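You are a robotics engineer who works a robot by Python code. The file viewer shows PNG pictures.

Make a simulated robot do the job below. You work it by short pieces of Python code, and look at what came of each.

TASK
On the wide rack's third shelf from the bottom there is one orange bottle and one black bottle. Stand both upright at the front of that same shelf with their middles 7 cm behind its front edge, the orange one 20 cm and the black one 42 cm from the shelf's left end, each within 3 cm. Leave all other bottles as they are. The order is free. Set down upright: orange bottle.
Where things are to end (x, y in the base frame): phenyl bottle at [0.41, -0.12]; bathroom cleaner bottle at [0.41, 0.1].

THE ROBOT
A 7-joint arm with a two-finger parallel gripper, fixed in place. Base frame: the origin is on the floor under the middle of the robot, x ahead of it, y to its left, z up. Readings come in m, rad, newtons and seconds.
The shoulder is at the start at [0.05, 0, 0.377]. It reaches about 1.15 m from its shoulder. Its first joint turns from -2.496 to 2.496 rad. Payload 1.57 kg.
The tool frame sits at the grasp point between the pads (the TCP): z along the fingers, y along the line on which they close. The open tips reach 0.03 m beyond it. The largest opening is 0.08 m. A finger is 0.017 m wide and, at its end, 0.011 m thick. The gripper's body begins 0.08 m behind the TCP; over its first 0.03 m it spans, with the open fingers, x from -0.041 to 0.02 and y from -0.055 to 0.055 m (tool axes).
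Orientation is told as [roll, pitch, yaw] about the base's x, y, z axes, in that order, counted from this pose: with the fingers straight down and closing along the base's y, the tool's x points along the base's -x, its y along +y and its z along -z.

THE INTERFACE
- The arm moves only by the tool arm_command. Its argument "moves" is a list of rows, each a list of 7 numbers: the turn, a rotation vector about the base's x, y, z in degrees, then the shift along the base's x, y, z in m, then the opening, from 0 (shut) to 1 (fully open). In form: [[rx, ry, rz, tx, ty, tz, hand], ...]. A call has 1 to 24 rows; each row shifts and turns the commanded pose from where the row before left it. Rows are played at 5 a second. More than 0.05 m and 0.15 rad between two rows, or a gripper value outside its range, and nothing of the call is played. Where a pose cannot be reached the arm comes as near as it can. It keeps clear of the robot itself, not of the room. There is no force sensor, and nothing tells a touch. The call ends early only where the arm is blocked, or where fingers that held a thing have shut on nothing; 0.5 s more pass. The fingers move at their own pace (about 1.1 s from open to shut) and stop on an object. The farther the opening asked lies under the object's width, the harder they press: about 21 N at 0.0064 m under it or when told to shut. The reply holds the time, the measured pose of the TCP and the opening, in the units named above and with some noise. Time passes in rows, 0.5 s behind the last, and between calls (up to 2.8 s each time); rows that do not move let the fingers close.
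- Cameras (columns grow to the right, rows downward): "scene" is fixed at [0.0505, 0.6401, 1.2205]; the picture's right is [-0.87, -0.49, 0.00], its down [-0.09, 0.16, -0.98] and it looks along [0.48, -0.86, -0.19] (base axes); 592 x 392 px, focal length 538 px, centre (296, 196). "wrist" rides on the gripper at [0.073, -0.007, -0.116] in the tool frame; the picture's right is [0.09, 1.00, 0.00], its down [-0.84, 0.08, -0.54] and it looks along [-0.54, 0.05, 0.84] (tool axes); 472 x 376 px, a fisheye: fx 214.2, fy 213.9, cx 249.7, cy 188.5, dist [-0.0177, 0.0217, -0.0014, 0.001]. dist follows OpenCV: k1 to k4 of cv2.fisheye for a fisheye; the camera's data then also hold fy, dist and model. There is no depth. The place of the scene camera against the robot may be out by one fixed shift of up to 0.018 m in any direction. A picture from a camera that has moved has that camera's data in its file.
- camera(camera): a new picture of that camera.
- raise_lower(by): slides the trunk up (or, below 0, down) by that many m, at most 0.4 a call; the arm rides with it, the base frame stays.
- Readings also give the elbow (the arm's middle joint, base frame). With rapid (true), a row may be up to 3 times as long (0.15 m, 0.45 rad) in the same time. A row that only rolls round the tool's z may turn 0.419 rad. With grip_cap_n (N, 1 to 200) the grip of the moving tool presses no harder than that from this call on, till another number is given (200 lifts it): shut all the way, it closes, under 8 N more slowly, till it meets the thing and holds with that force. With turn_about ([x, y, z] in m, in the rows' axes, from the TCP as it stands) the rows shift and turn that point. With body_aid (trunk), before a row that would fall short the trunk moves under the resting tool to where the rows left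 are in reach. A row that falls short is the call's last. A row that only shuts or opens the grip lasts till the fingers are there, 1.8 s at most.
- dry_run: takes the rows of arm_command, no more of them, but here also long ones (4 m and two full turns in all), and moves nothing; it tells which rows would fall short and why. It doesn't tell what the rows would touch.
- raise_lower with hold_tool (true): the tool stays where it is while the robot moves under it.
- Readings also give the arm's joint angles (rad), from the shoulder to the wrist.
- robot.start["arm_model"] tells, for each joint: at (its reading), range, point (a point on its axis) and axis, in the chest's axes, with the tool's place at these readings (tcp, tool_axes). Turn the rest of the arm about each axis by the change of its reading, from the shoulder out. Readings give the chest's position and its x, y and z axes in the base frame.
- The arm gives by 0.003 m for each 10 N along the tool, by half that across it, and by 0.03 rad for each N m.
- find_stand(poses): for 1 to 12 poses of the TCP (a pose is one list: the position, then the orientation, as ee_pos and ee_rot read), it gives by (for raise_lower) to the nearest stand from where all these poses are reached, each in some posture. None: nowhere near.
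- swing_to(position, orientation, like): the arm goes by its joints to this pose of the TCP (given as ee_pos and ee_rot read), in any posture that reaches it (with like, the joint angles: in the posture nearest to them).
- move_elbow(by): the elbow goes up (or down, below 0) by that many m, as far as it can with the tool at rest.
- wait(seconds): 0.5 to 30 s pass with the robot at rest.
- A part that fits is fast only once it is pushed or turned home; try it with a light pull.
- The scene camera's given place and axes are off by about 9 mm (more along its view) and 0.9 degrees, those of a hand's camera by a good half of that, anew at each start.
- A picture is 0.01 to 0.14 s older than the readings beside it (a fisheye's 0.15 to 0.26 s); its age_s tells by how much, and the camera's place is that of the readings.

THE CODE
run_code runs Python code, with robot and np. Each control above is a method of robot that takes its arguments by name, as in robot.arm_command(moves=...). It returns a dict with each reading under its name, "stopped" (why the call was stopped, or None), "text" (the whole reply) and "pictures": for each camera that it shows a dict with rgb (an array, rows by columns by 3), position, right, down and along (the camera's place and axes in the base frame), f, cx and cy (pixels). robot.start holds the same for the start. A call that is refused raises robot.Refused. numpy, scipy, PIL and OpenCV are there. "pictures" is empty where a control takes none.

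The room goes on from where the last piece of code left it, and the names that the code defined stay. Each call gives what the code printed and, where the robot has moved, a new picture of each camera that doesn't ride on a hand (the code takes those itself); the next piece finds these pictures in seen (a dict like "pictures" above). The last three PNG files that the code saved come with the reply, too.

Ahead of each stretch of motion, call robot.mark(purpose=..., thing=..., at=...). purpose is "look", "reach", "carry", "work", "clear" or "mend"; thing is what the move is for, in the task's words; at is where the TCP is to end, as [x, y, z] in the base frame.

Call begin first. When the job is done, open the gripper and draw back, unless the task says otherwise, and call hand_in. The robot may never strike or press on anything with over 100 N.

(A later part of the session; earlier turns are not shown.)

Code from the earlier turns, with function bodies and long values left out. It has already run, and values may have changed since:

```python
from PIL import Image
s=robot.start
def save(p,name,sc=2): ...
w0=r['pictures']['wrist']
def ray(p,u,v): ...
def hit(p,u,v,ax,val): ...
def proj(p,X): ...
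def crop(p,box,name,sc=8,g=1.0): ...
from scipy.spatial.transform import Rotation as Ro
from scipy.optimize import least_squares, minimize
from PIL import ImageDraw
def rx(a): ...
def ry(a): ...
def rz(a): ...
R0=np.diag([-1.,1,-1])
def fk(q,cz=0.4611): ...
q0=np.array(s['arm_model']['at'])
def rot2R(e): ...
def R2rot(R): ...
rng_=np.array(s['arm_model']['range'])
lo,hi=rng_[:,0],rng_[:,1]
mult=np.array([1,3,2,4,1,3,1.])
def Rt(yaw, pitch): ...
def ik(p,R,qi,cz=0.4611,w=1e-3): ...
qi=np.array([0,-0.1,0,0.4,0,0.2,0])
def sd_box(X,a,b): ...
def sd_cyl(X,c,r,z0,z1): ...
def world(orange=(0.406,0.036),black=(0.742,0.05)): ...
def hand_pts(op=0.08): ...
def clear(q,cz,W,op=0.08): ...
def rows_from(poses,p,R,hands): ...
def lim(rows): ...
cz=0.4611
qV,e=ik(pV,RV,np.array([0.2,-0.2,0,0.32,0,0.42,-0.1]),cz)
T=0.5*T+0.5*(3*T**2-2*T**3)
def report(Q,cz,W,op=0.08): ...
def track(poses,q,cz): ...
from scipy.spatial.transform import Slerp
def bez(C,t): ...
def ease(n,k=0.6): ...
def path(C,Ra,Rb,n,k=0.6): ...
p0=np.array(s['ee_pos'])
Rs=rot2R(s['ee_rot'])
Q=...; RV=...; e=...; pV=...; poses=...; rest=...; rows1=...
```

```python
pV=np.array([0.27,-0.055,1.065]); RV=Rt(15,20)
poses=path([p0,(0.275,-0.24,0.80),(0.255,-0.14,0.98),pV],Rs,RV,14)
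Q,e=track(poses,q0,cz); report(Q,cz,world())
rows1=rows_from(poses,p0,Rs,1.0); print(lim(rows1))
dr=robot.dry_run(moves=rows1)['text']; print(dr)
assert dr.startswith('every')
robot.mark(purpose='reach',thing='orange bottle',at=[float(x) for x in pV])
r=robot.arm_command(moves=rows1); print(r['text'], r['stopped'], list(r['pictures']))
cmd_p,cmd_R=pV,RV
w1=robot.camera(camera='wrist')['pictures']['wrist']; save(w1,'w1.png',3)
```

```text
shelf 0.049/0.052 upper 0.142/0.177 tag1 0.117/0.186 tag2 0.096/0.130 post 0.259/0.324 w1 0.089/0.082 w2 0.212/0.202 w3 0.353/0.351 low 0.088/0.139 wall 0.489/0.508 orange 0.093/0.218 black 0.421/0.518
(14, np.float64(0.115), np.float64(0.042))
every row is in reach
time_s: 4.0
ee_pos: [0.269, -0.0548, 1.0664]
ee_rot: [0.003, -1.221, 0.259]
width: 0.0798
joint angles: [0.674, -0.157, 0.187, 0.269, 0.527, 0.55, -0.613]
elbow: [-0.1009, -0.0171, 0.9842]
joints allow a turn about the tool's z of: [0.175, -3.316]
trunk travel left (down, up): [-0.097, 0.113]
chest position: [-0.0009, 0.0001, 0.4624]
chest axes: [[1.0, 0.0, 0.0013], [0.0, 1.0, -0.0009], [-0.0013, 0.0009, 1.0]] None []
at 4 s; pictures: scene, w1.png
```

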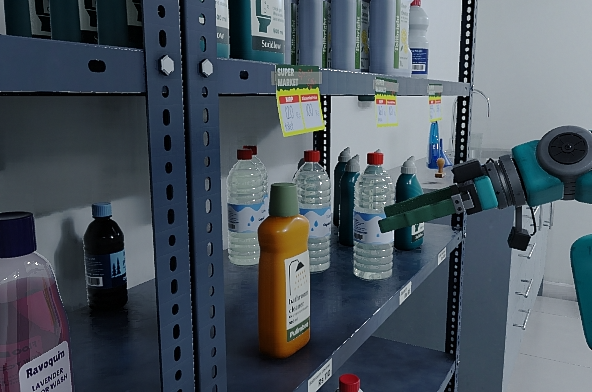

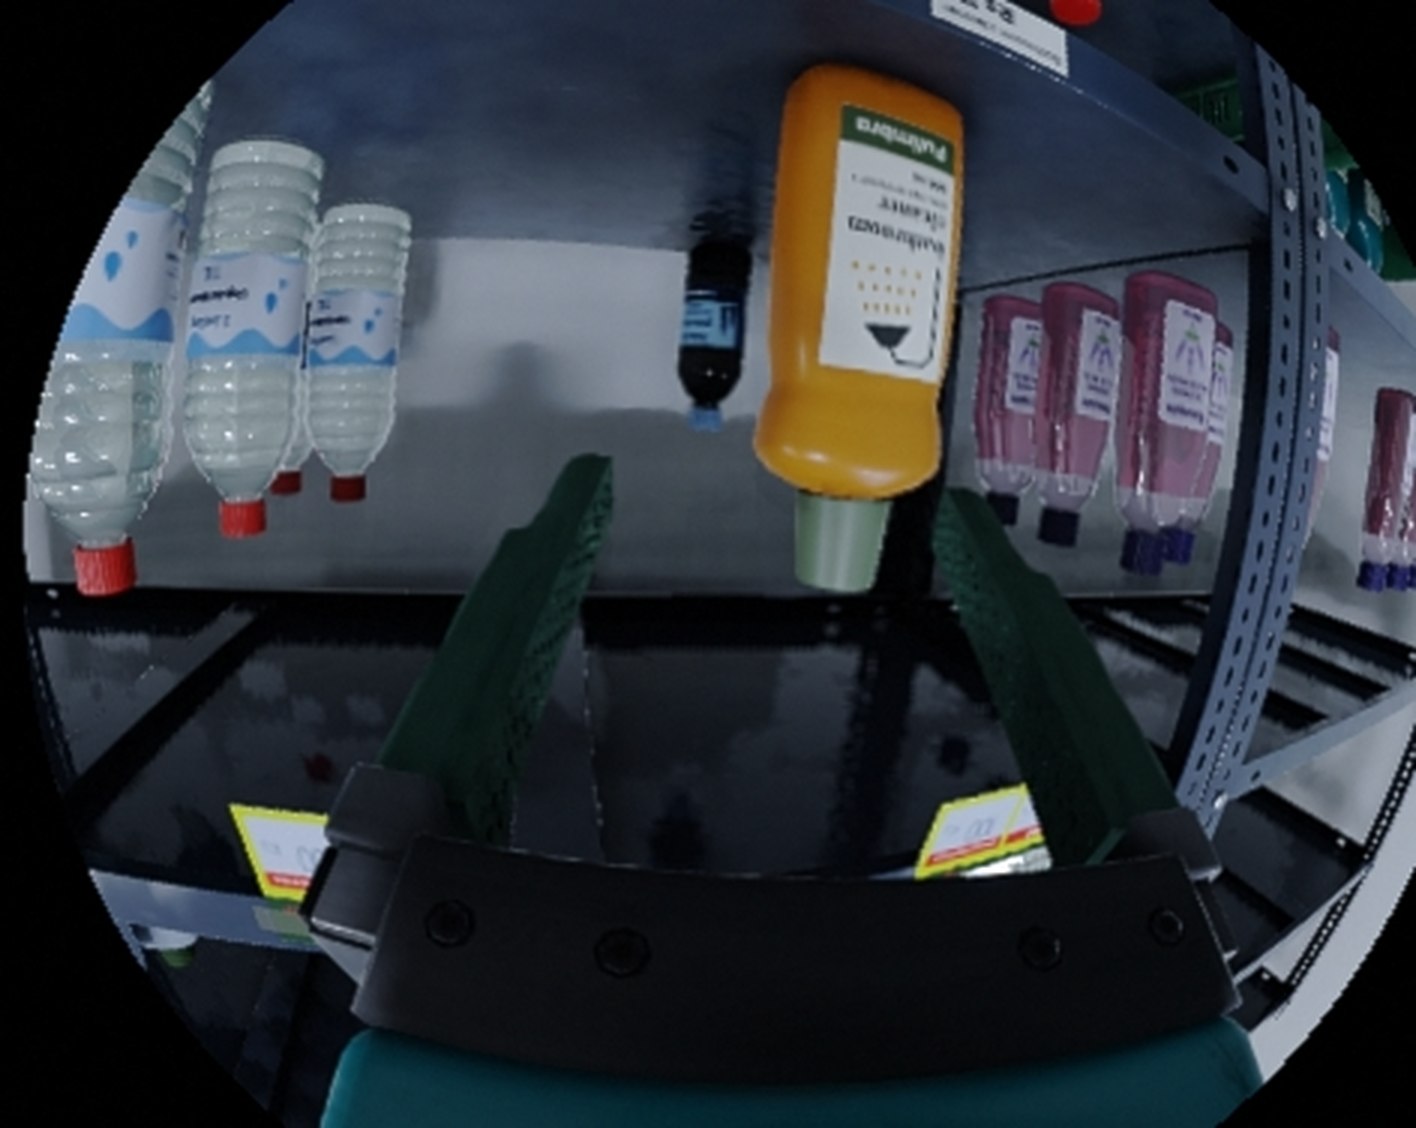

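```python
s1=seen['scene']; r1=r
def tri(*obs):
    A=np.zeros((3,3));b=np.zeros(3);rs=[]
    for p,u,v in obs:
        o,d=ray(p,u,v); M=np.eye(3)-np.outer(d,d); A+=M;b+=M@o; rs.append((o,M))
    X=np.linalg.solve(A,b); return X,[round(float(np.linalg.norm(M@(X-o))),4) for o,M in rs]
print('orange cap top',tri((s1,230+322/6,170+88/6),(w1,836/3,584/3)))
print('orange cap bot',tri((s1,230+325/6,170+268/6),(w1,843/3,497/3)))
print('black cap top',tri((s1,60+335/8,185+152/8),(w1,706/3,429/3)))
print('tag1 corner',tri((s1,975/3,388/3),(w1,945/3,801/3)))
print('label TL',tri((s1,230+327/6,170+537/6),(w1,936/3,381/3)))
print('label BL',tri((s1,230+343/6,170+1033/6),(w1,950/3,135/3)))
print('water2 cap',tri((s1,936/3,453/3),(w1,241/3,533/3)))
print('water1 cap',tri((s1,1126/3,460/3),(w1,106/3,590/3)))
for u,v in [(935,14),(1068,78),(1260,208)]: print('edge',hit(w1,u/3,v/3,0,0.34))
Rm=rot2R(r['ee_rot']); pm=np.array(r['ee_pos'])
im=Image.fromarray(s1['rgb']).resize((592*8,392*8),Image.BICUBIC); d=ImageDraw.Draw(im)
im2=Image.fromarray(((w1['rgb']/255)**0.6*255).astype(np.uint8)).resize((472*6,376*6),Image.BICUBIC); d2=ImageDraw.Draw(im2)
for sg in (-1,1):
  for x in (-0.0085,0.0085):
    for y in (0.04,0.051):
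      X=pm+Rm@[x,sg*y,0.03]
      u,v=proj(s1,X)*8; d.ellipse([u-3,v-3,u+3,v+3],fill='red')
      u,v=proj(w1,X)*6; d2.ellipse([u-3,v-3,u+3,v+3],fill='red')
u,v=proj(s1,w1['position'])*8; d.ellipse([u-3,v-3,u+3,v+3],fill='red')
im.crop((360*8,120*8,592*8,270*8)).save('c1.png'); im2.crop((170*6,60*6,350*6,220*6)).save('c2.png')
```

```text
orange cap top (array([0.4077, 0.0344, 1.1036]), [0.0027, 0.0027])
orange cap bot (array([0.4083, 0.0332, 1.0625]), [0.0025, 0.0025])
black cap top (array([0.7465, 0.0447, 1.0433]), [0.0009, 0.0009])
tag1 corner (array([0.332 , 0.0641, 1.1806]), [0.003, 0.003])
label TL (array([0.3899, 0.0643, 1.0078]), [0.001, 0.001])
label BL (array([0.3865, 0.0606, 0.8893]), [0.004, 0.004])
water2 cap (array([ 0.545 , -0.3122,  1.1104]), [0.0045, 0.0045])
water1 cap (array([ 0.4156, -0.3282,  1.112 ]), [0.0059, 0.0059])
edge [0.34   0.0249 0.8555]
edge [0.34   0.0964 0.8564]
edge [0.34   0.2653 0.8586]
at 4 s; pictures: c1.png, c2.png
```

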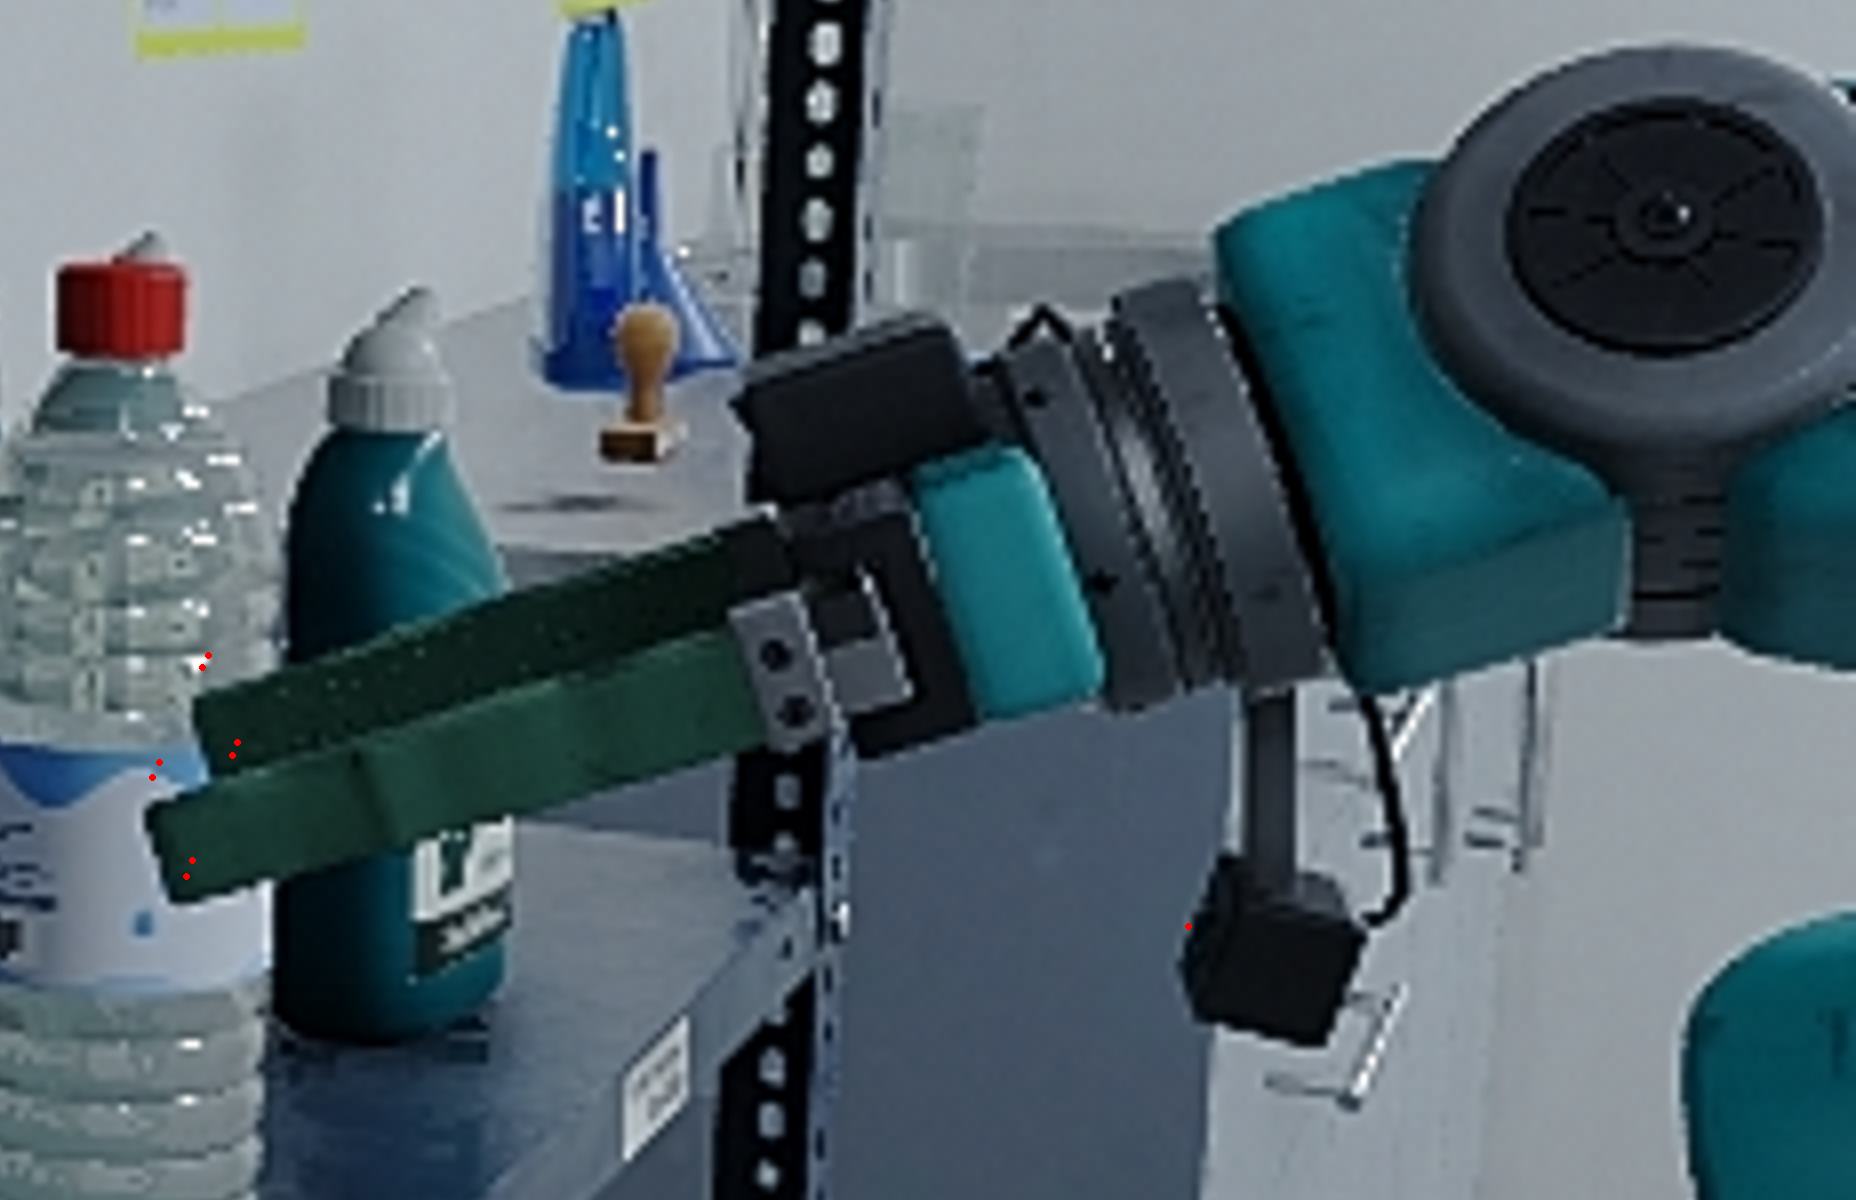

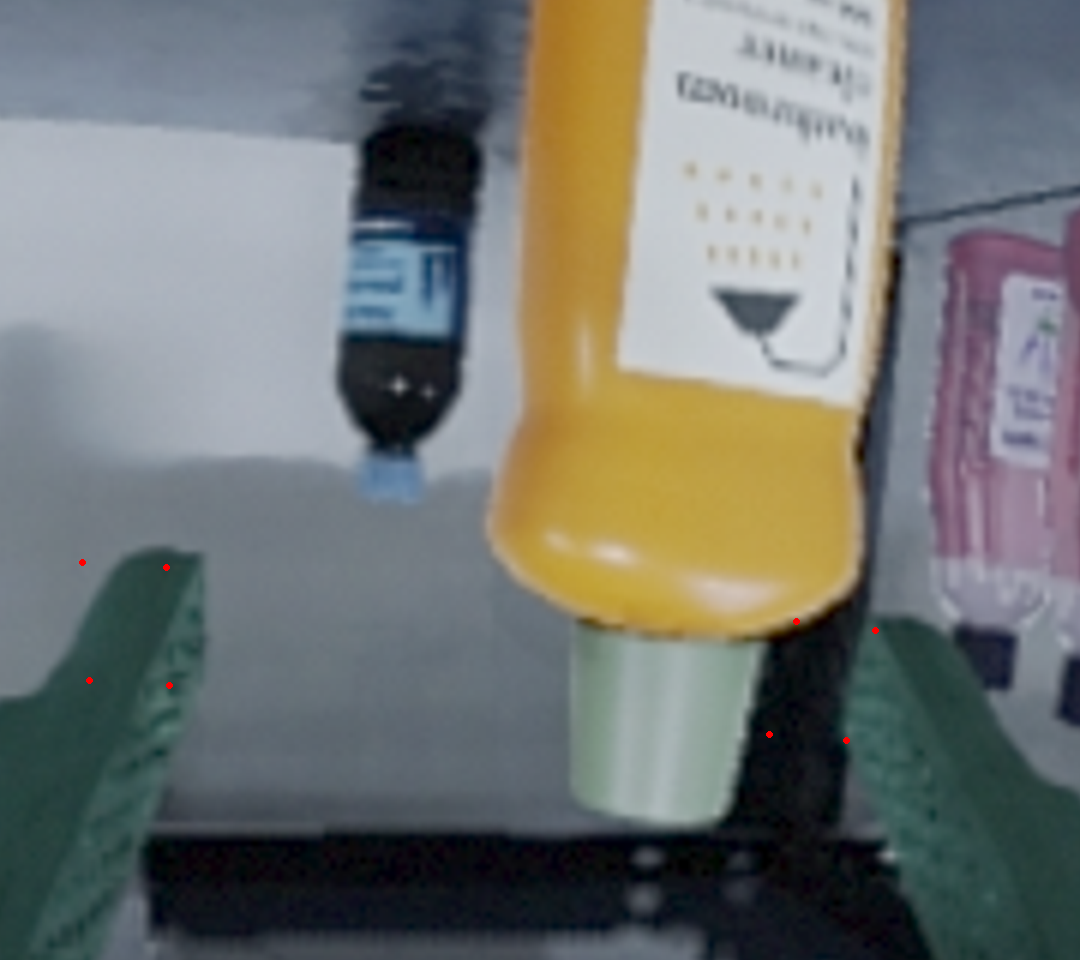

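```python
def adj(p,x):
    p=dict(p); B=np.stack([p['right'],p['down'],p['along']],1)
    dlt=x[6:12] if p.get('model')=='fisheye' else x[:6]
    p['position']=p['position']+B@dlt[:3]; B=B@Ro.from_rotvec(dlt[3:]).as_matrix()
    p['right'],p['down'],p['along']=B.T; return p
F={'ocap':[(s1,230+322/6,170+88/6),(w1,170+652/6,60+797/6)],
   'bcap':[(s1,60+335/8,185+152/8),(w1,170+391/6,60+500/6)],
   'tag':[(s1,975/3,388/3),(w1,945/3,801/3)],
   'lTL':[(s1,230+327/6,170+537/6),(w1,170+853/6,60+406/6)],
   'lTR':[(s1,230+471/6,170+481/6),(w1,170+617/6,60+367/6)],
   'lBL':[(s1,230+343/6,170+1033/6),(w1,950/3,135/3)],
   'lBR':[(s1,230+477/6,170+952/6),(w1,843/3,103/3)],
   'w2':[(s1,936/3,454/3),(w1,242/3,531/3)],
   'w1':[(s1,1126/3,461/3),(w1,106/3,586/3)],
   'w3':[(s1,734/3,450/3),(w1,348/3,498/3)],
   'prL':[(s1,924/3,1140/3),(w1,1068/3,78/3)],
   'prR':[(s1,997/3,1074/3),(w1,932/3,13/3)]}
# fingertip corners: (picture, tool pose, sign y, sign x, outer?, u, v)
G=[(w1,(pm,Rm),-1,1,0,170+203/6,60+553/6),(w1,(pm,Rm),1,1,0,170+868/6,60+616/6),(w1,(pm,Rm),-1,-1,0,170+206/6,60+665/6),(w1,(pm,Rm),1,-1,0,170+845/6,60+722/6),
   (s1,(pm,Rm),1,-1,1,360+143/8,120+815/8),(s1,(pm,Rm),1,1,1,360+174/8,120+905/8),(s1,(pm,Rm),-1,-1,0,360+190/8,120+705/8)]
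def ba(F,G,verbose=True):
    names=list(F); X0=np.array([tri(*F[n])[0] for n in names])
    def f(x):
        res=[x[:3]/np.array([0.008,0.008,0.011]),x[3:6]/0.01,x[6:9]/np.array([0.003,0.003,0.004]),x[9:12]/0.006,x[12:14]/0.0015]
        for i,n in enumerate(names):
            for p,u,v in F[n]: res.append((proj(adj(p,x),x[14+3*i:17+3*i])-[u,v])/0.7)
        for p,(pp,RR),sy,sx,o,u,v in G:
            res.append((proj(adj(p,x),pp+RR@[sx*0.008,sy*(0.04+x[12]+0.009*o),0.03+x[13]])-[u,v])/0.8)
        return np.concatenate(res)
    r_=least_squares(f,np.r_[np.zeros(14),X0.ravel()],loss='soft_l1',x_scale=0.01); x=r_.x
    cov=np.linalg.inv(r_.jac.T@r_.jac); sd=np.sqrt(np.diag(cov))
    out={n:x[14+3*i:17+3*i] for i,n in enumerate(names)}
    if verbose:
        print(x[:6],x[6:12],x[12:14],r_.cost)
        for i,n in enumerate(names): print(n,out[n],sd[14+3*i:17+3*i],[np.round(proj(adj(p,x),out[n])-[u,v],1).tolist() for p,u,v in F[n]])
    return x[:14],out
cal,pts=ba(F,G)
for u,v in [(935,14),(1068,78),(1260,208)]: print('edge',hit(adj(w1,cal),u/3,v/3,0,0.34))
for u,v in [(1130,930),(925,1135),(1285,785)]: print('edge',hit(adj(s1,cal),u/3,v/3,0,0.34))
```

```text
[-0.0005  0.0004 -0.0085  0.0093  0.0022 -0.0014] [-0.0066  0.0009  0.0073 -0.0009 -0.0031  0.0001] [ 0.0006 -0.0003] 7.992150898114808
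ocap [0.4122 0.0264 1.106 ] [0.0027 0.0018 0.0014] [[-0.0, 0.1], [-0.0, 0.1]]
bcap [0.7553 0.0383 1.0481] [0.0088 0.0035 0.0028] [[0.0, -0.1], [0.1, -0.2]]
tag [0.3364 0.0559 1.1842] [0.0019 0.0022 0.0023] [[-0.0, 0.0], [-0.0, 0.1]]
lTL [0.3934 0.0567 1.0117] [0.0024 0.0021 0.0014] [[-0.0, -0.0], [0.0, -0.0]]
lTR [ 0.3887 -0.0023  1.0113] [0.0024 0.0014 0.0015] [[-0.0, -0.7], [0.2, -0.5]]
lBL [0.3905 0.0541 0.8933] [0.0027 0.0023 0.0033] [[0.3, 0.8], [-0.3, 1.1]]
lBR [ 0.386  -0.0013  0.8941] [0.0026 0.0016 0.003 ] [[-0.2, -0.5], [0.2, -0.5]]
w2 [ 0.5469 -0.3156  1.1156] [0.0064 0.0064 0.0024] [[-0.0, 0.1], [-0.0, 0.1]]
w1 [ 0.4172 -0.3315  1.1167] [0.0046 0.0067 0.0021] [[0.1, -0.2], [0.1, -0.2]]
w3 [ 0.6895 -0.2844  1.1141] [0.0088 0.0062 0.0028] [[-0.0, 0.1], [-0.0, 0.1]]
prL [0.3422 0.0849 0.8666] [0.0022 0.0026 0.0034] [[0.1, 0.2], [-0.1, 0.2]]
prR [0.3413 0.0145 0.8659] [0.0022 0.0017 0.0033] [[0.0, 0.0], [-0.0, 0.0]]
edge [0.34   0.015  0.8669]
edge [0.34  0.083 0.868]
edge [0.34   0.2433 0.8708]
edge [ 0.34   -0.1534  0.8769]
edge [0.34   0.0884 0.8714]
edge [ 0.34   -0.4634  0.876 ]
at 4 s; pictures: none, as the robot has not moved
```

```python
RA=Rt(20,10); a=RA[:,2]; pA=np.array([0.412,0.0264,1.084])
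def state(r): return np.array(r['joint angles']),r['chest position'][2]
def go(poses,hands,W,purpose,thing,op=0.08,run=True,**kw):
    global r,cmd_p,cmd_R
    q,cz=state(r); Q,e=track(poses,q,cz); report(Q,cz,W,op)
    rows=rows_from(poses,cmd_p,cmd_R,hands); dr=robot.dry_run(moves=rows)['text']; print(lim(rows),dr)
    if not run: return Q
    assert dr.startswith('every')
    if purpose: robot.mark(purpose=purpose,thing=thing,at=[float(x) for x in poses[-1][0]])
    r=robot.arm_command(moves=rows,**kw); print(r['text'],r['stopped'])
    cmd_p,cmd_R=np.array(poses[-1][0]),poses[-1][1]
pre=pA-0.05*a
go(path([cmd_p,pre-0.04*a,pre],cmd_R,RA,6),1.0,world((0.412,0.026),(0.755,0.038)),'reach','orange bottle')
w2=robot.camera(camera='wrist')['pictures']['wrist']; save(w2,'w2.png',3); r2=r
print(proj(adj(w2,cal),pts['ocap'])*3)
crop(w2,(180,70,340,250),'c1.png',6,0.7)
```

```text
shelf 0.162/0.221 upper 0.070/0.097 tag1 0.047/0.084 tag2 0.043/0.074 post 0.188/0.263 w1 0.204/0.235 w2 0.253/0.306 w3 0.323/0.417 low 0.278/0.255 wall 0.389/0.523 orange 0.025/0.124 black 0.320/0.456
(6, np.float64(0.041), np.float64(0.027)) every row is in reach
time_s: 5.6
ee_pos: [0.3646, 0.0087, 1.0936]
ee_rot: [-0.025, -1.397, 0.371]
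width: 0.0798
joint angles: [0.443, -0.154, 0.098, 0.318, 0.686, 0.405, -0.641]
elbow: [-0.0536, -0.0061, 0.9938]
joints allow a turn about the tool's z of: [0.349, -3.316]
trunk travel left (down, up): [-0.097, 0.113]
chest position: [-0.0007, 0.0001, 0.462]
chest axes: [[1.0, 0.0, 0.0009], [0.0, 1.0, -0.001], [-0.0009, 0.001, 1.0]] None
[761.72   525.9033]
at 6 s; pictures: scene, w2.png, c1.png
```

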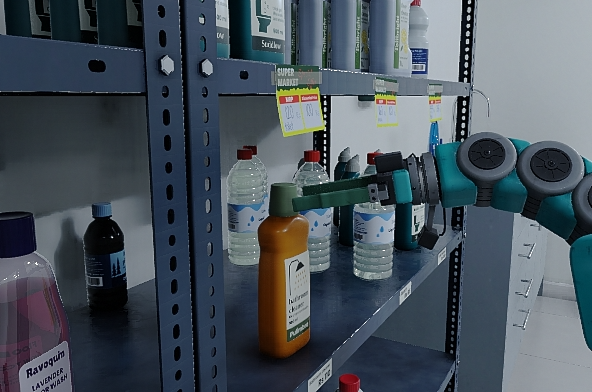

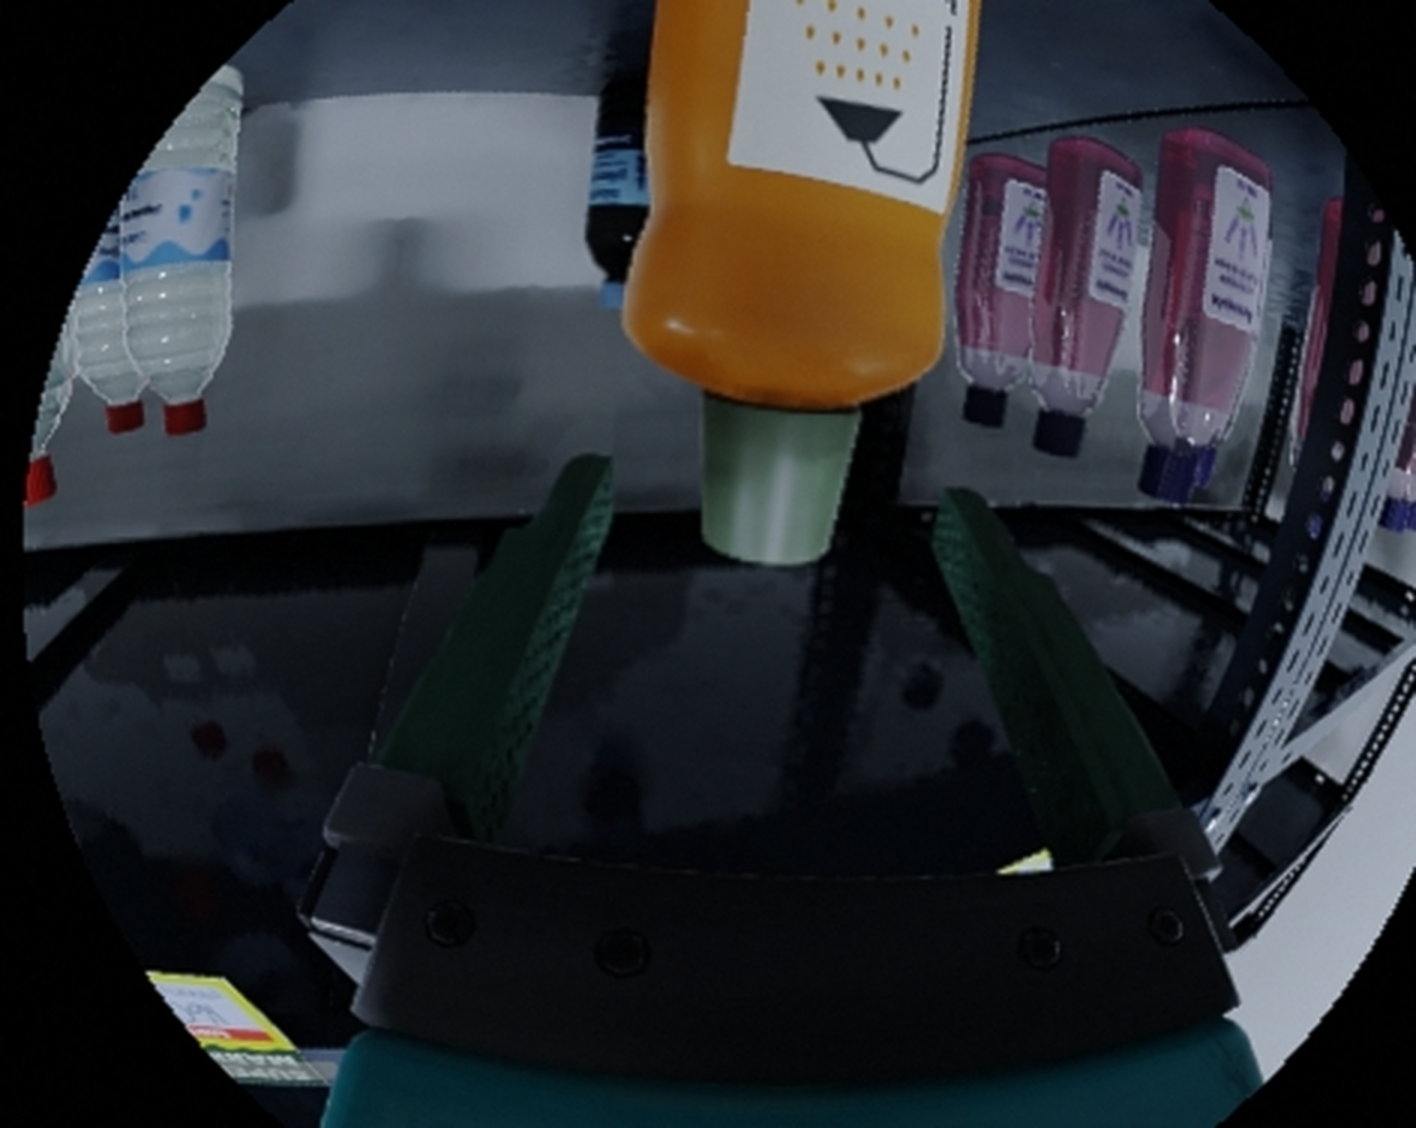

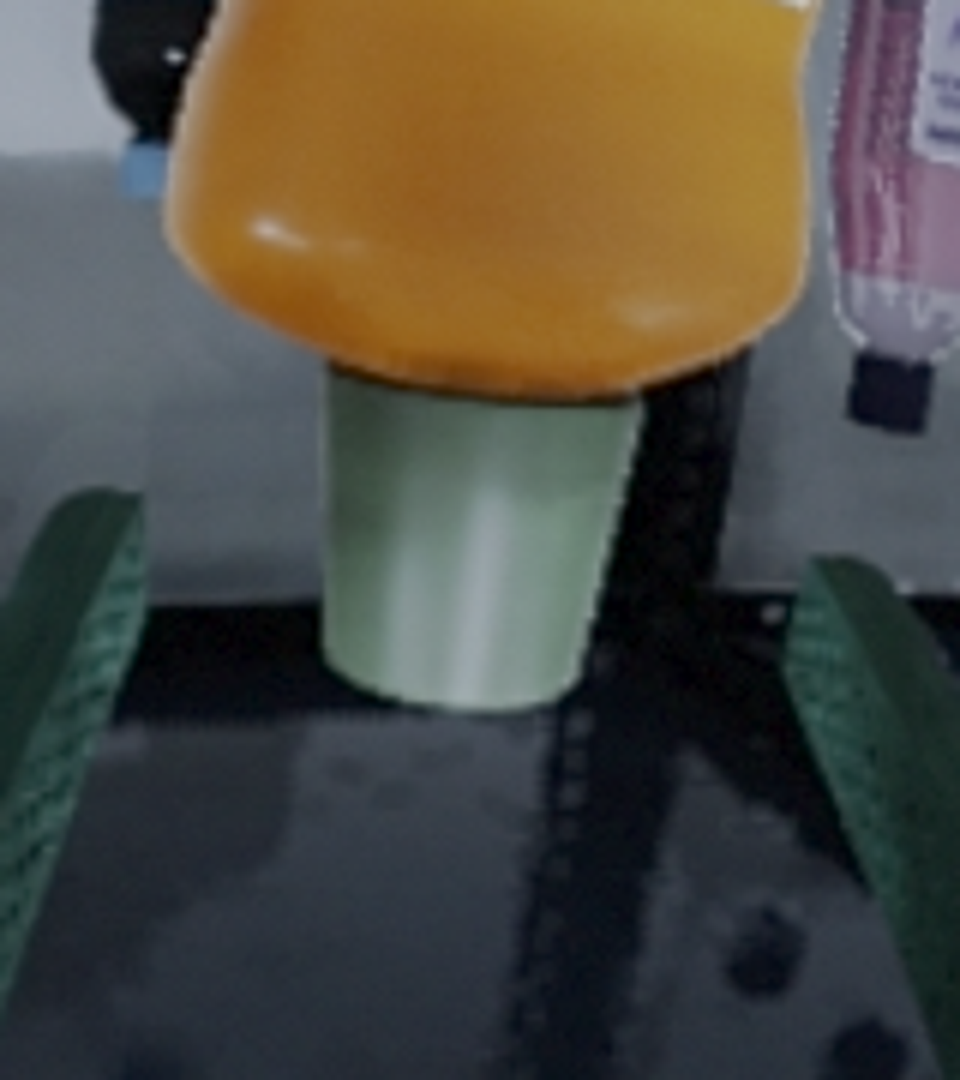

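```python
s2=seen['scene']
F['ocap'].append((w2,180+453/6,70+657/6)); F['lTL'].append((w2,944/3,213/3)); F['lTR'].append((w2,727/3,163/3)); F['w3'].append((w2,186/3,431/3)); F['tag'].append((w2,1050/3,850/3))
cal,pts=ba(F,G)
pA=np.r_[pts['ocap'][:2],pts['ocap'][2]-0.0225]; print(pA)
assert np.linalg.norm(pA-[0.412,0.0264,1.084])<0.006
poses=path([cmd_p,pA],cmd_R,RA,4)+[(pA,RA),(pA,RA)]
go(poses,[1,1,0.9,0.8,0.8,0],world((0.412,0.026),(0.755,0.038)),'reach','orange bottle',op=0.064)
w3=robot.camera(camera='wrist')['pictures']['wrist']; save(w3,'w3.png',2)
```

```text
[-0.0039  0.0033 -0.02    0.0137  0.0051 -0.0016] [-0.008   0.0003  0.0016 -0.0105  0.0034  0.0021] [ 0.002  -0.0009] 66.2204861434352
ocap [0.4123 0.0284 1.1091] [0.0028 0.0013 0.0015] [[0.3, -1.5], [0.0, 0.4], [0.1, -1.9]]
bcap [0.7575 0.0419 1.0499] [0.0076 0.0029 0.0034] [[0.0, -0.4], [0.2, -1.0]]
tag [0.3202 0.0936 1.187 ] [0.0023 0.0029 0.0018] [[-0.9, 0.8], [26.6, -0.1], [-0.8, 7.8]]
lTL [0.3929 0.0605 1.0118] [0.0024 0.0018 0.0014] [[0.0, -0.0], [0.9, -0.0], [-0.4, 0.0]]
lTR [ 0.3891 -0.001   1.0116] [0.0025 0.001  0.0014] [[-0.1, -1.1], [0.2, -0.3], [0.0, -0.1]]
lBL [0.3907 0.0565 0.8915] [0.0028 0.0021 0.0032] [[0.3, 0.9], [-0.4, 1.3]]
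lBR [ 0.3863 -0.0002  0.8922] [0.0027 0.0016 0.0028] [[-0.2, -0.4], [0.1, -0.4]]
w2 [ 0.5486 -0.3189  1.118 ] [0.006  0.005  0.0023] [[-0.1, 0.2], [-0.1, 0.2]]
w1 [ 0.4183 -0.3371  1.1184] [0.0046 0.0053 0.002 ] [[-0.1, 0.1], [-0.0, 0.1]]
w3 [ 0.6911 -0.2851  1.1179] [0.0081 0.0055 0.0028] [[0.1, -0.3], [0.1, 0.3], [-0.0, -0.8]]
prL [0.3417 0.0876 0.8641] [0.0025 0.0024 0.003 ] [[0.3, 0.4], [-0.3, 0.6]]
prR [0.341  0.0155 0.8632] [0.0025 0.0017 0.003 ] [[0.2, 0.3], [-0.1, 0.3]]
[0.4123 0.0284 1.0866]
shelf 0.137/0.199 upper 0.066/0.069 tag1 0.020/0.044 tag2 0.044/0.058 post 0.182/0.232 w1 0.222/0.228 w2 0.258/0.284 w3 0.310/0.385 low 0.258/0.255 wall 0.345/0.476 orange 0.010/0.077 black 0.273/0.407
(6, np.float64(0.0), np.float64(0.015)) every row is in reach
time_s: 8.0
ee_pos: [0.4115, 0.0263, 1.0878]
ee_rot: [0.012, -1.398, 0.333]
width: 0.0415
joint angles: [0.375, -0.133, 0.054, 0.321, 0.73, 0.37, -0.635]
elbow: [-0.0197, -0.0064, 1.0022]
joints allow a turn about the tool's z of: [0.175, -3.491]
trunk travel left (down, up): [-0.097, 0.113]
chest position: [-0.0006, 0.0001, 0.462]
chest axes: [[1.0, 0.0, 0.0006], [0.0, 1.0, -0.0009], [-0.0006, 0.0009, 1.0]] None
at 8 s; pictures: scene, w3.png
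```

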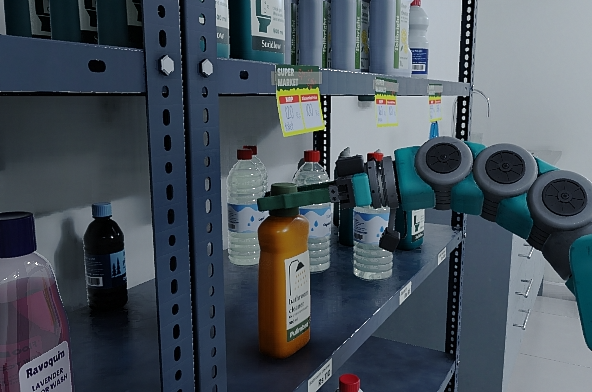

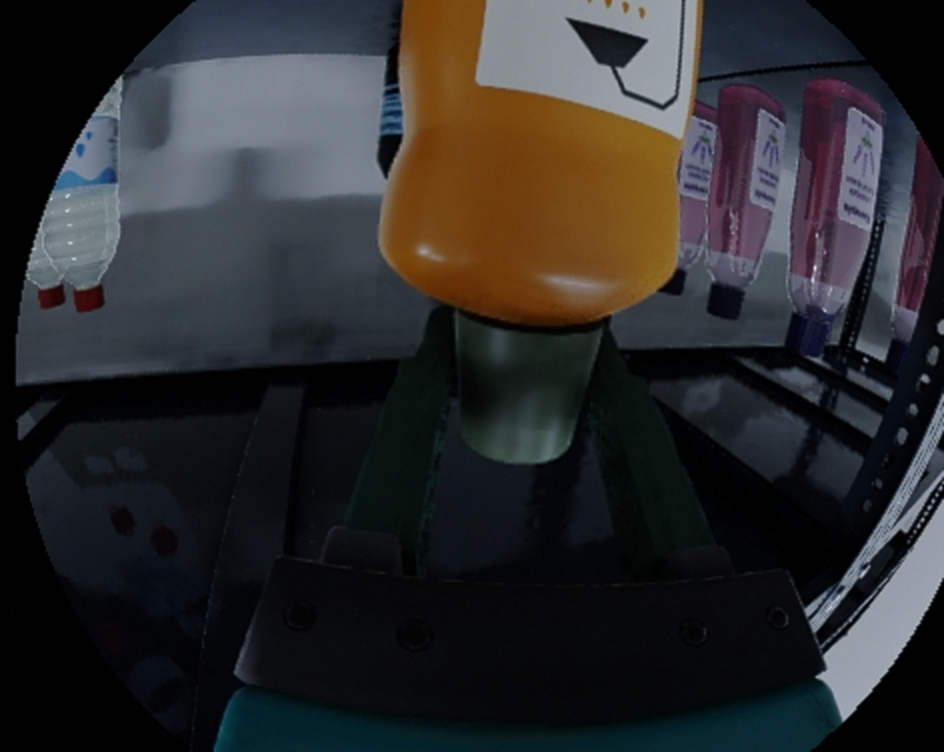

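```python
F['tag'].pop(); cal,pts=ba(F,G)
pB=np.array([0.41,0.103,pA[2]-0.001]); up=np.array([0,0,0.02])
poses=path([pA,pA+up*1.1,(pA+pB)/2+up*0.6,pB+up*1.1,pB],RA,RA,11,0.7)
go(poses,0.0,world(None,(0.755,0.038)),'carry','orange bottle',op=0.042)
w4=robot.camera(camera='wrist')['pictures']['wrist']; save(w4,'w4.png',2)
s4=robot.camera(camera='scene')['pictures']['scene']; save(s4,'s4.png',3)
```

```text
[ 0.0017 -0.0001 -0.0198  0.0115 -0.0005  0.0098] [-0.0076 -0.0002  0.0036 -0.0148  0.0022  0.0003] [ 0.0012 -0.0019] 14.463193494853886
ocap [0.4107 0.0278 1.1098] [0.0031 0.0014 0.0012] [[0.2, -0.5], [0.2, 0.7], [-0.0, -1.0]]
bcap [0.7576 0.0415 1.0547] [0.0078 0.0029 0.0033] [[0.0, -0.2], [0.1, -0.3]]
tag [0.3336 0.0571 1.1875] [0.0026 0.002  0.0016] [[0.0, -0.0], [0.0, -0.0]]
lTL [0.3925 0.0595 1.0133] [0.0029 0.0019 0.0014] [[0.1, 0.3], [0.9, 0.2], [-0.5, 0.1]]
lTR [ 0.3886 -0.001   1.013 ] [0.003  0.0011 0.0014] [[-0.1, -0.9], [0.5, -0.1], [-0.1, -0.2]]
lBL [0.3918 0.0562 0.8932] [0.0033 0.0022 0.0032] [[0.3, 0.8], [-0.3, 1.2]]
lBR [ 0.3874 -0.0001  0.8939] [0.0033 0.0016 0.0029] [[-0.2, -0.6], [0.2, -0.5]]
w2 [ 0.5468 -0.3167  1.119 ] [0.0062 0.005  0.0022] [[-0.1, 0.2], [-0.1, 0.2]]
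w1 [ 0.4162 -0.3335  1.1184] [0.0048 0.0052 0.0019] [[0.0, -0.0], [0.0, -0.0]]
w3 [ 0.6897 -0.2837  1.12  ] [0.0083 0.0055 0.0026] [[0.0, -0.2], [0.2, 0.4], [-0.1, -0.5]]
prL [0.3432 0.0872 0.8656] [0.003  0.0024 0.003 ] [[0.2, 0.2], [-0.2, 0.3]]
prR [0.3425 0.0157 0.8646] [0.0031 0.0017 0.003 ] [[-0.0, -0.0], [0.0, -0.0]]
shelf 0.137/0.198 upper 0.051/0.058 tag1 0.005/0.015 tag2 0.044/0.057 post 0.121/0.160 w1 0.223/0.228 w2 0.258/0.284 w3 0.321/0.385 low 0.257/0.255 wall 0.349/0.476 black 0.276/0.406
(11, np.float64(0.0), np.float64(0.014)) every row is in reach
time_s: 10.7
ee_pos: [0.4054, 0.1026, 1.1003]
ee_rot: [-0.244, -1.407, 0.587]
width: 0.0419
joint angles: [0.143, -0.145, -0.026, 0.319, 0.618, 0.328, -0.449]
elbow: [-0.0247, 0.0244, 1.0039]
joints allow a turn about the tool's z of: [0.0, -3.491]
trunk travel left (down, up): [-0.097, 0.113]
chest position: [-0.0011, -0.0003, 0.4625]
chest axes: [[1.0, 0.0001, 0.0029], [-0.0001, 1.0, -0.0007], [-0.0029, 0.0007, 1.0]] None
at 11 s; pictures: scene, w4.png, s4.png
```

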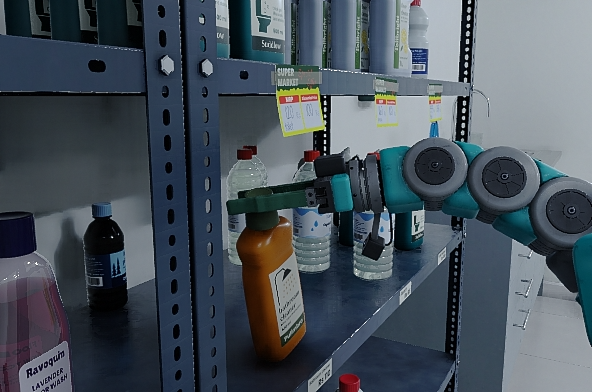

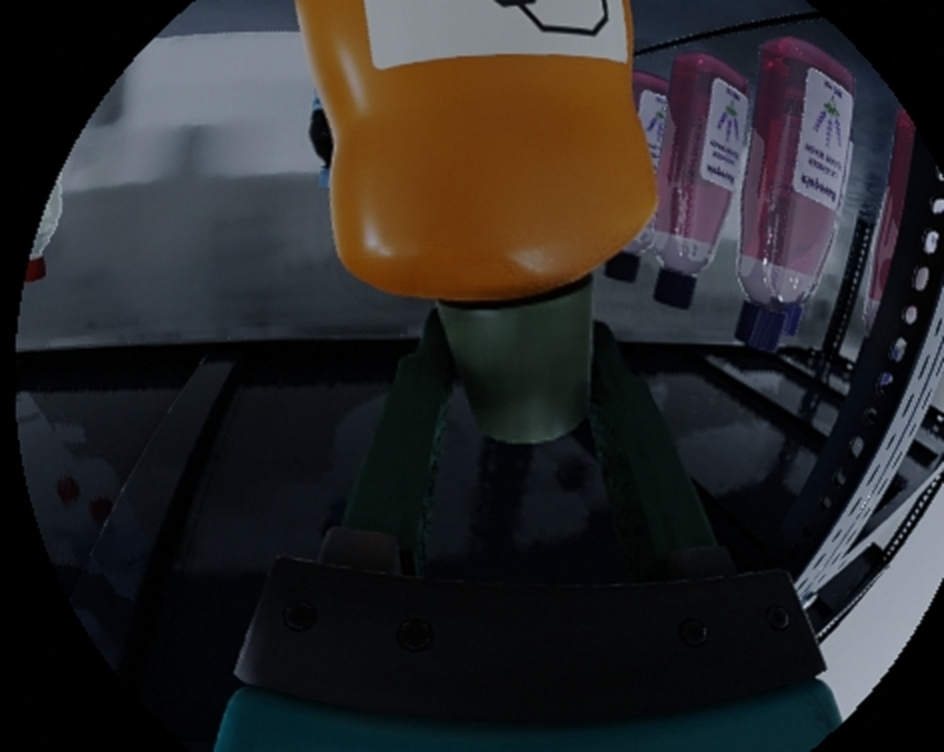

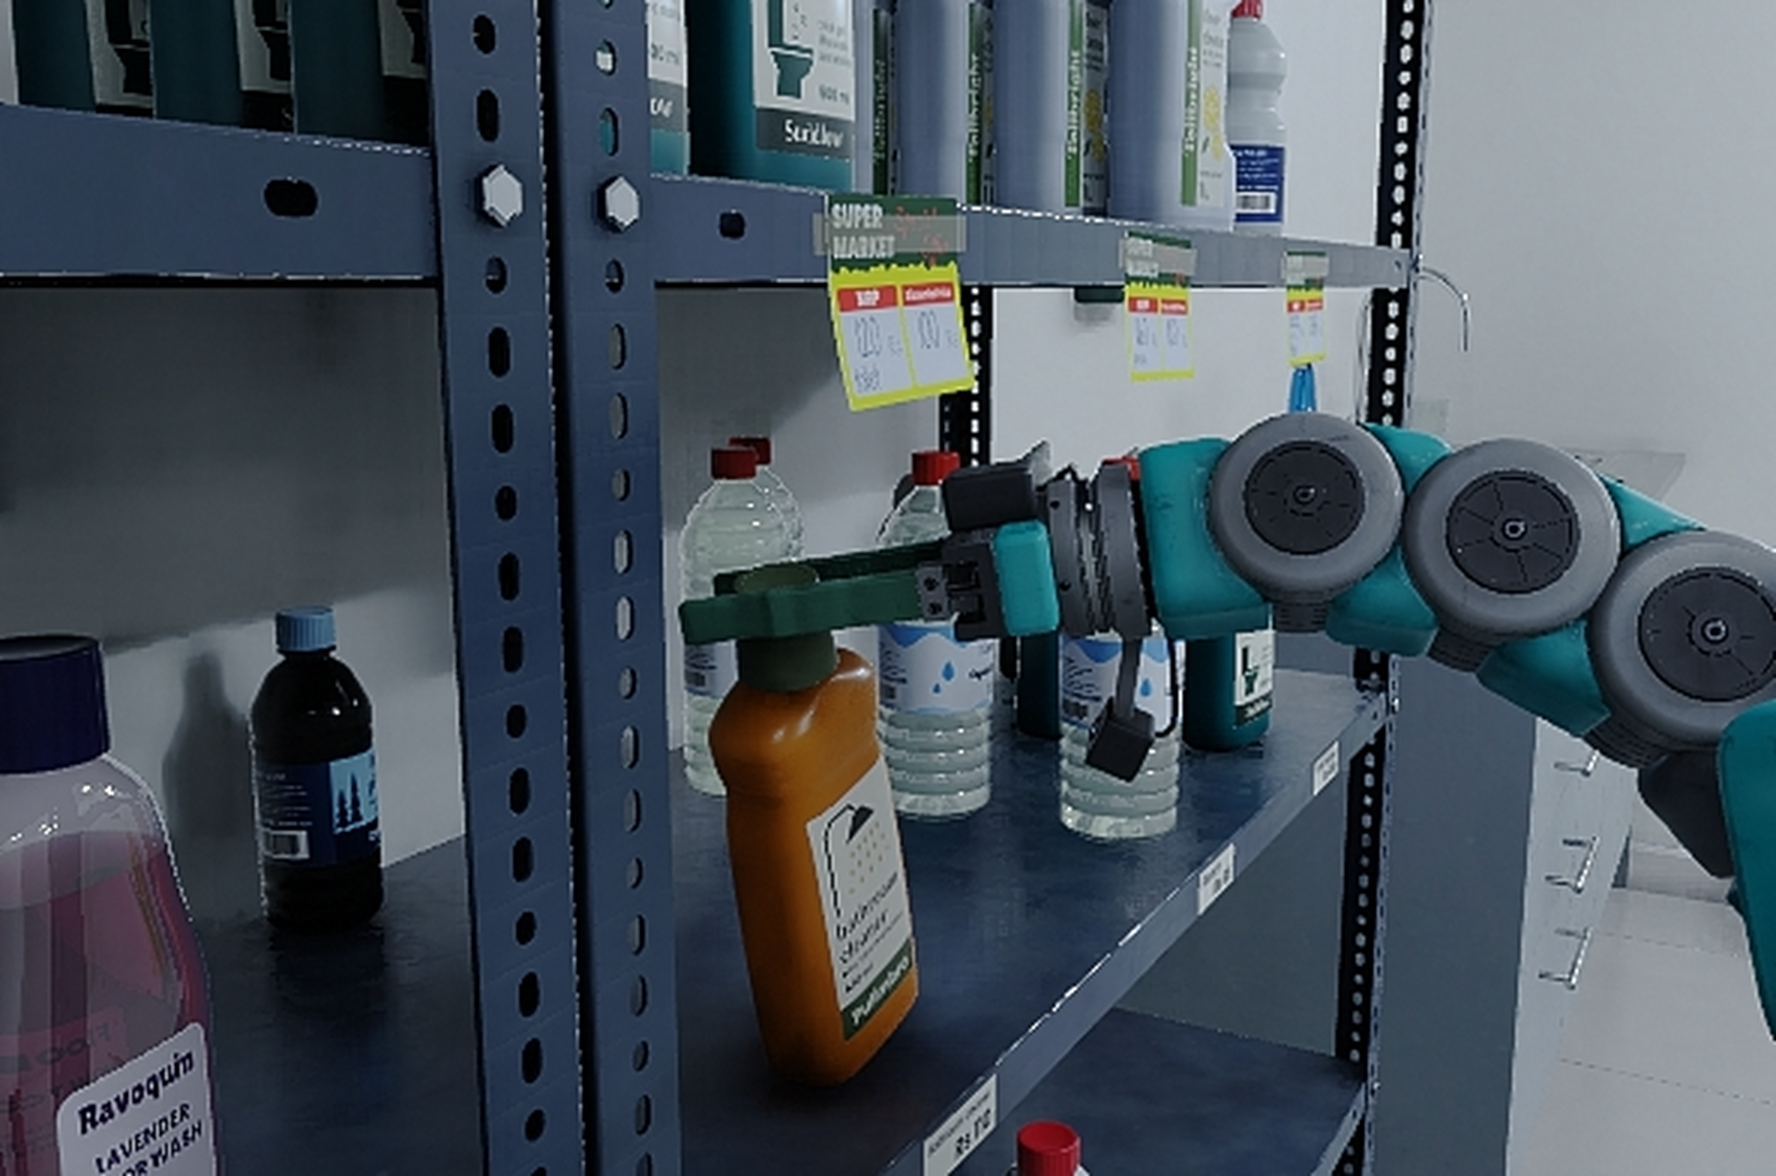

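```python
r4=r
print(np.degrees(Ro.from_matrix(rot2R(r['ee_rot'])@RA.T).as_rotvec()))
def pair(ps,box,name,sc,g):
    ims=[]
    for p in ps:
        a_=((np.asarray(p['rgb'])/255)**g*255).astype(np.uint8); im=Image.fromarray(a_).crop(box); ims.append(np.asarray(im.resize((im.width*sc,im.height*sc),Image.BICUBIC)))
    Image.fromarray(np.concatenate(ims,1)).save(name)
pair([w3,w4],(190,120,340,300),'c1.png',6,0.5)
crop(s4,(220,175,330,375),'c2.png',7,0.6)
```

```text
[-1.82   -1.6042 -0.1501]
at 11 s; pictures: c1.png, c2.png
```

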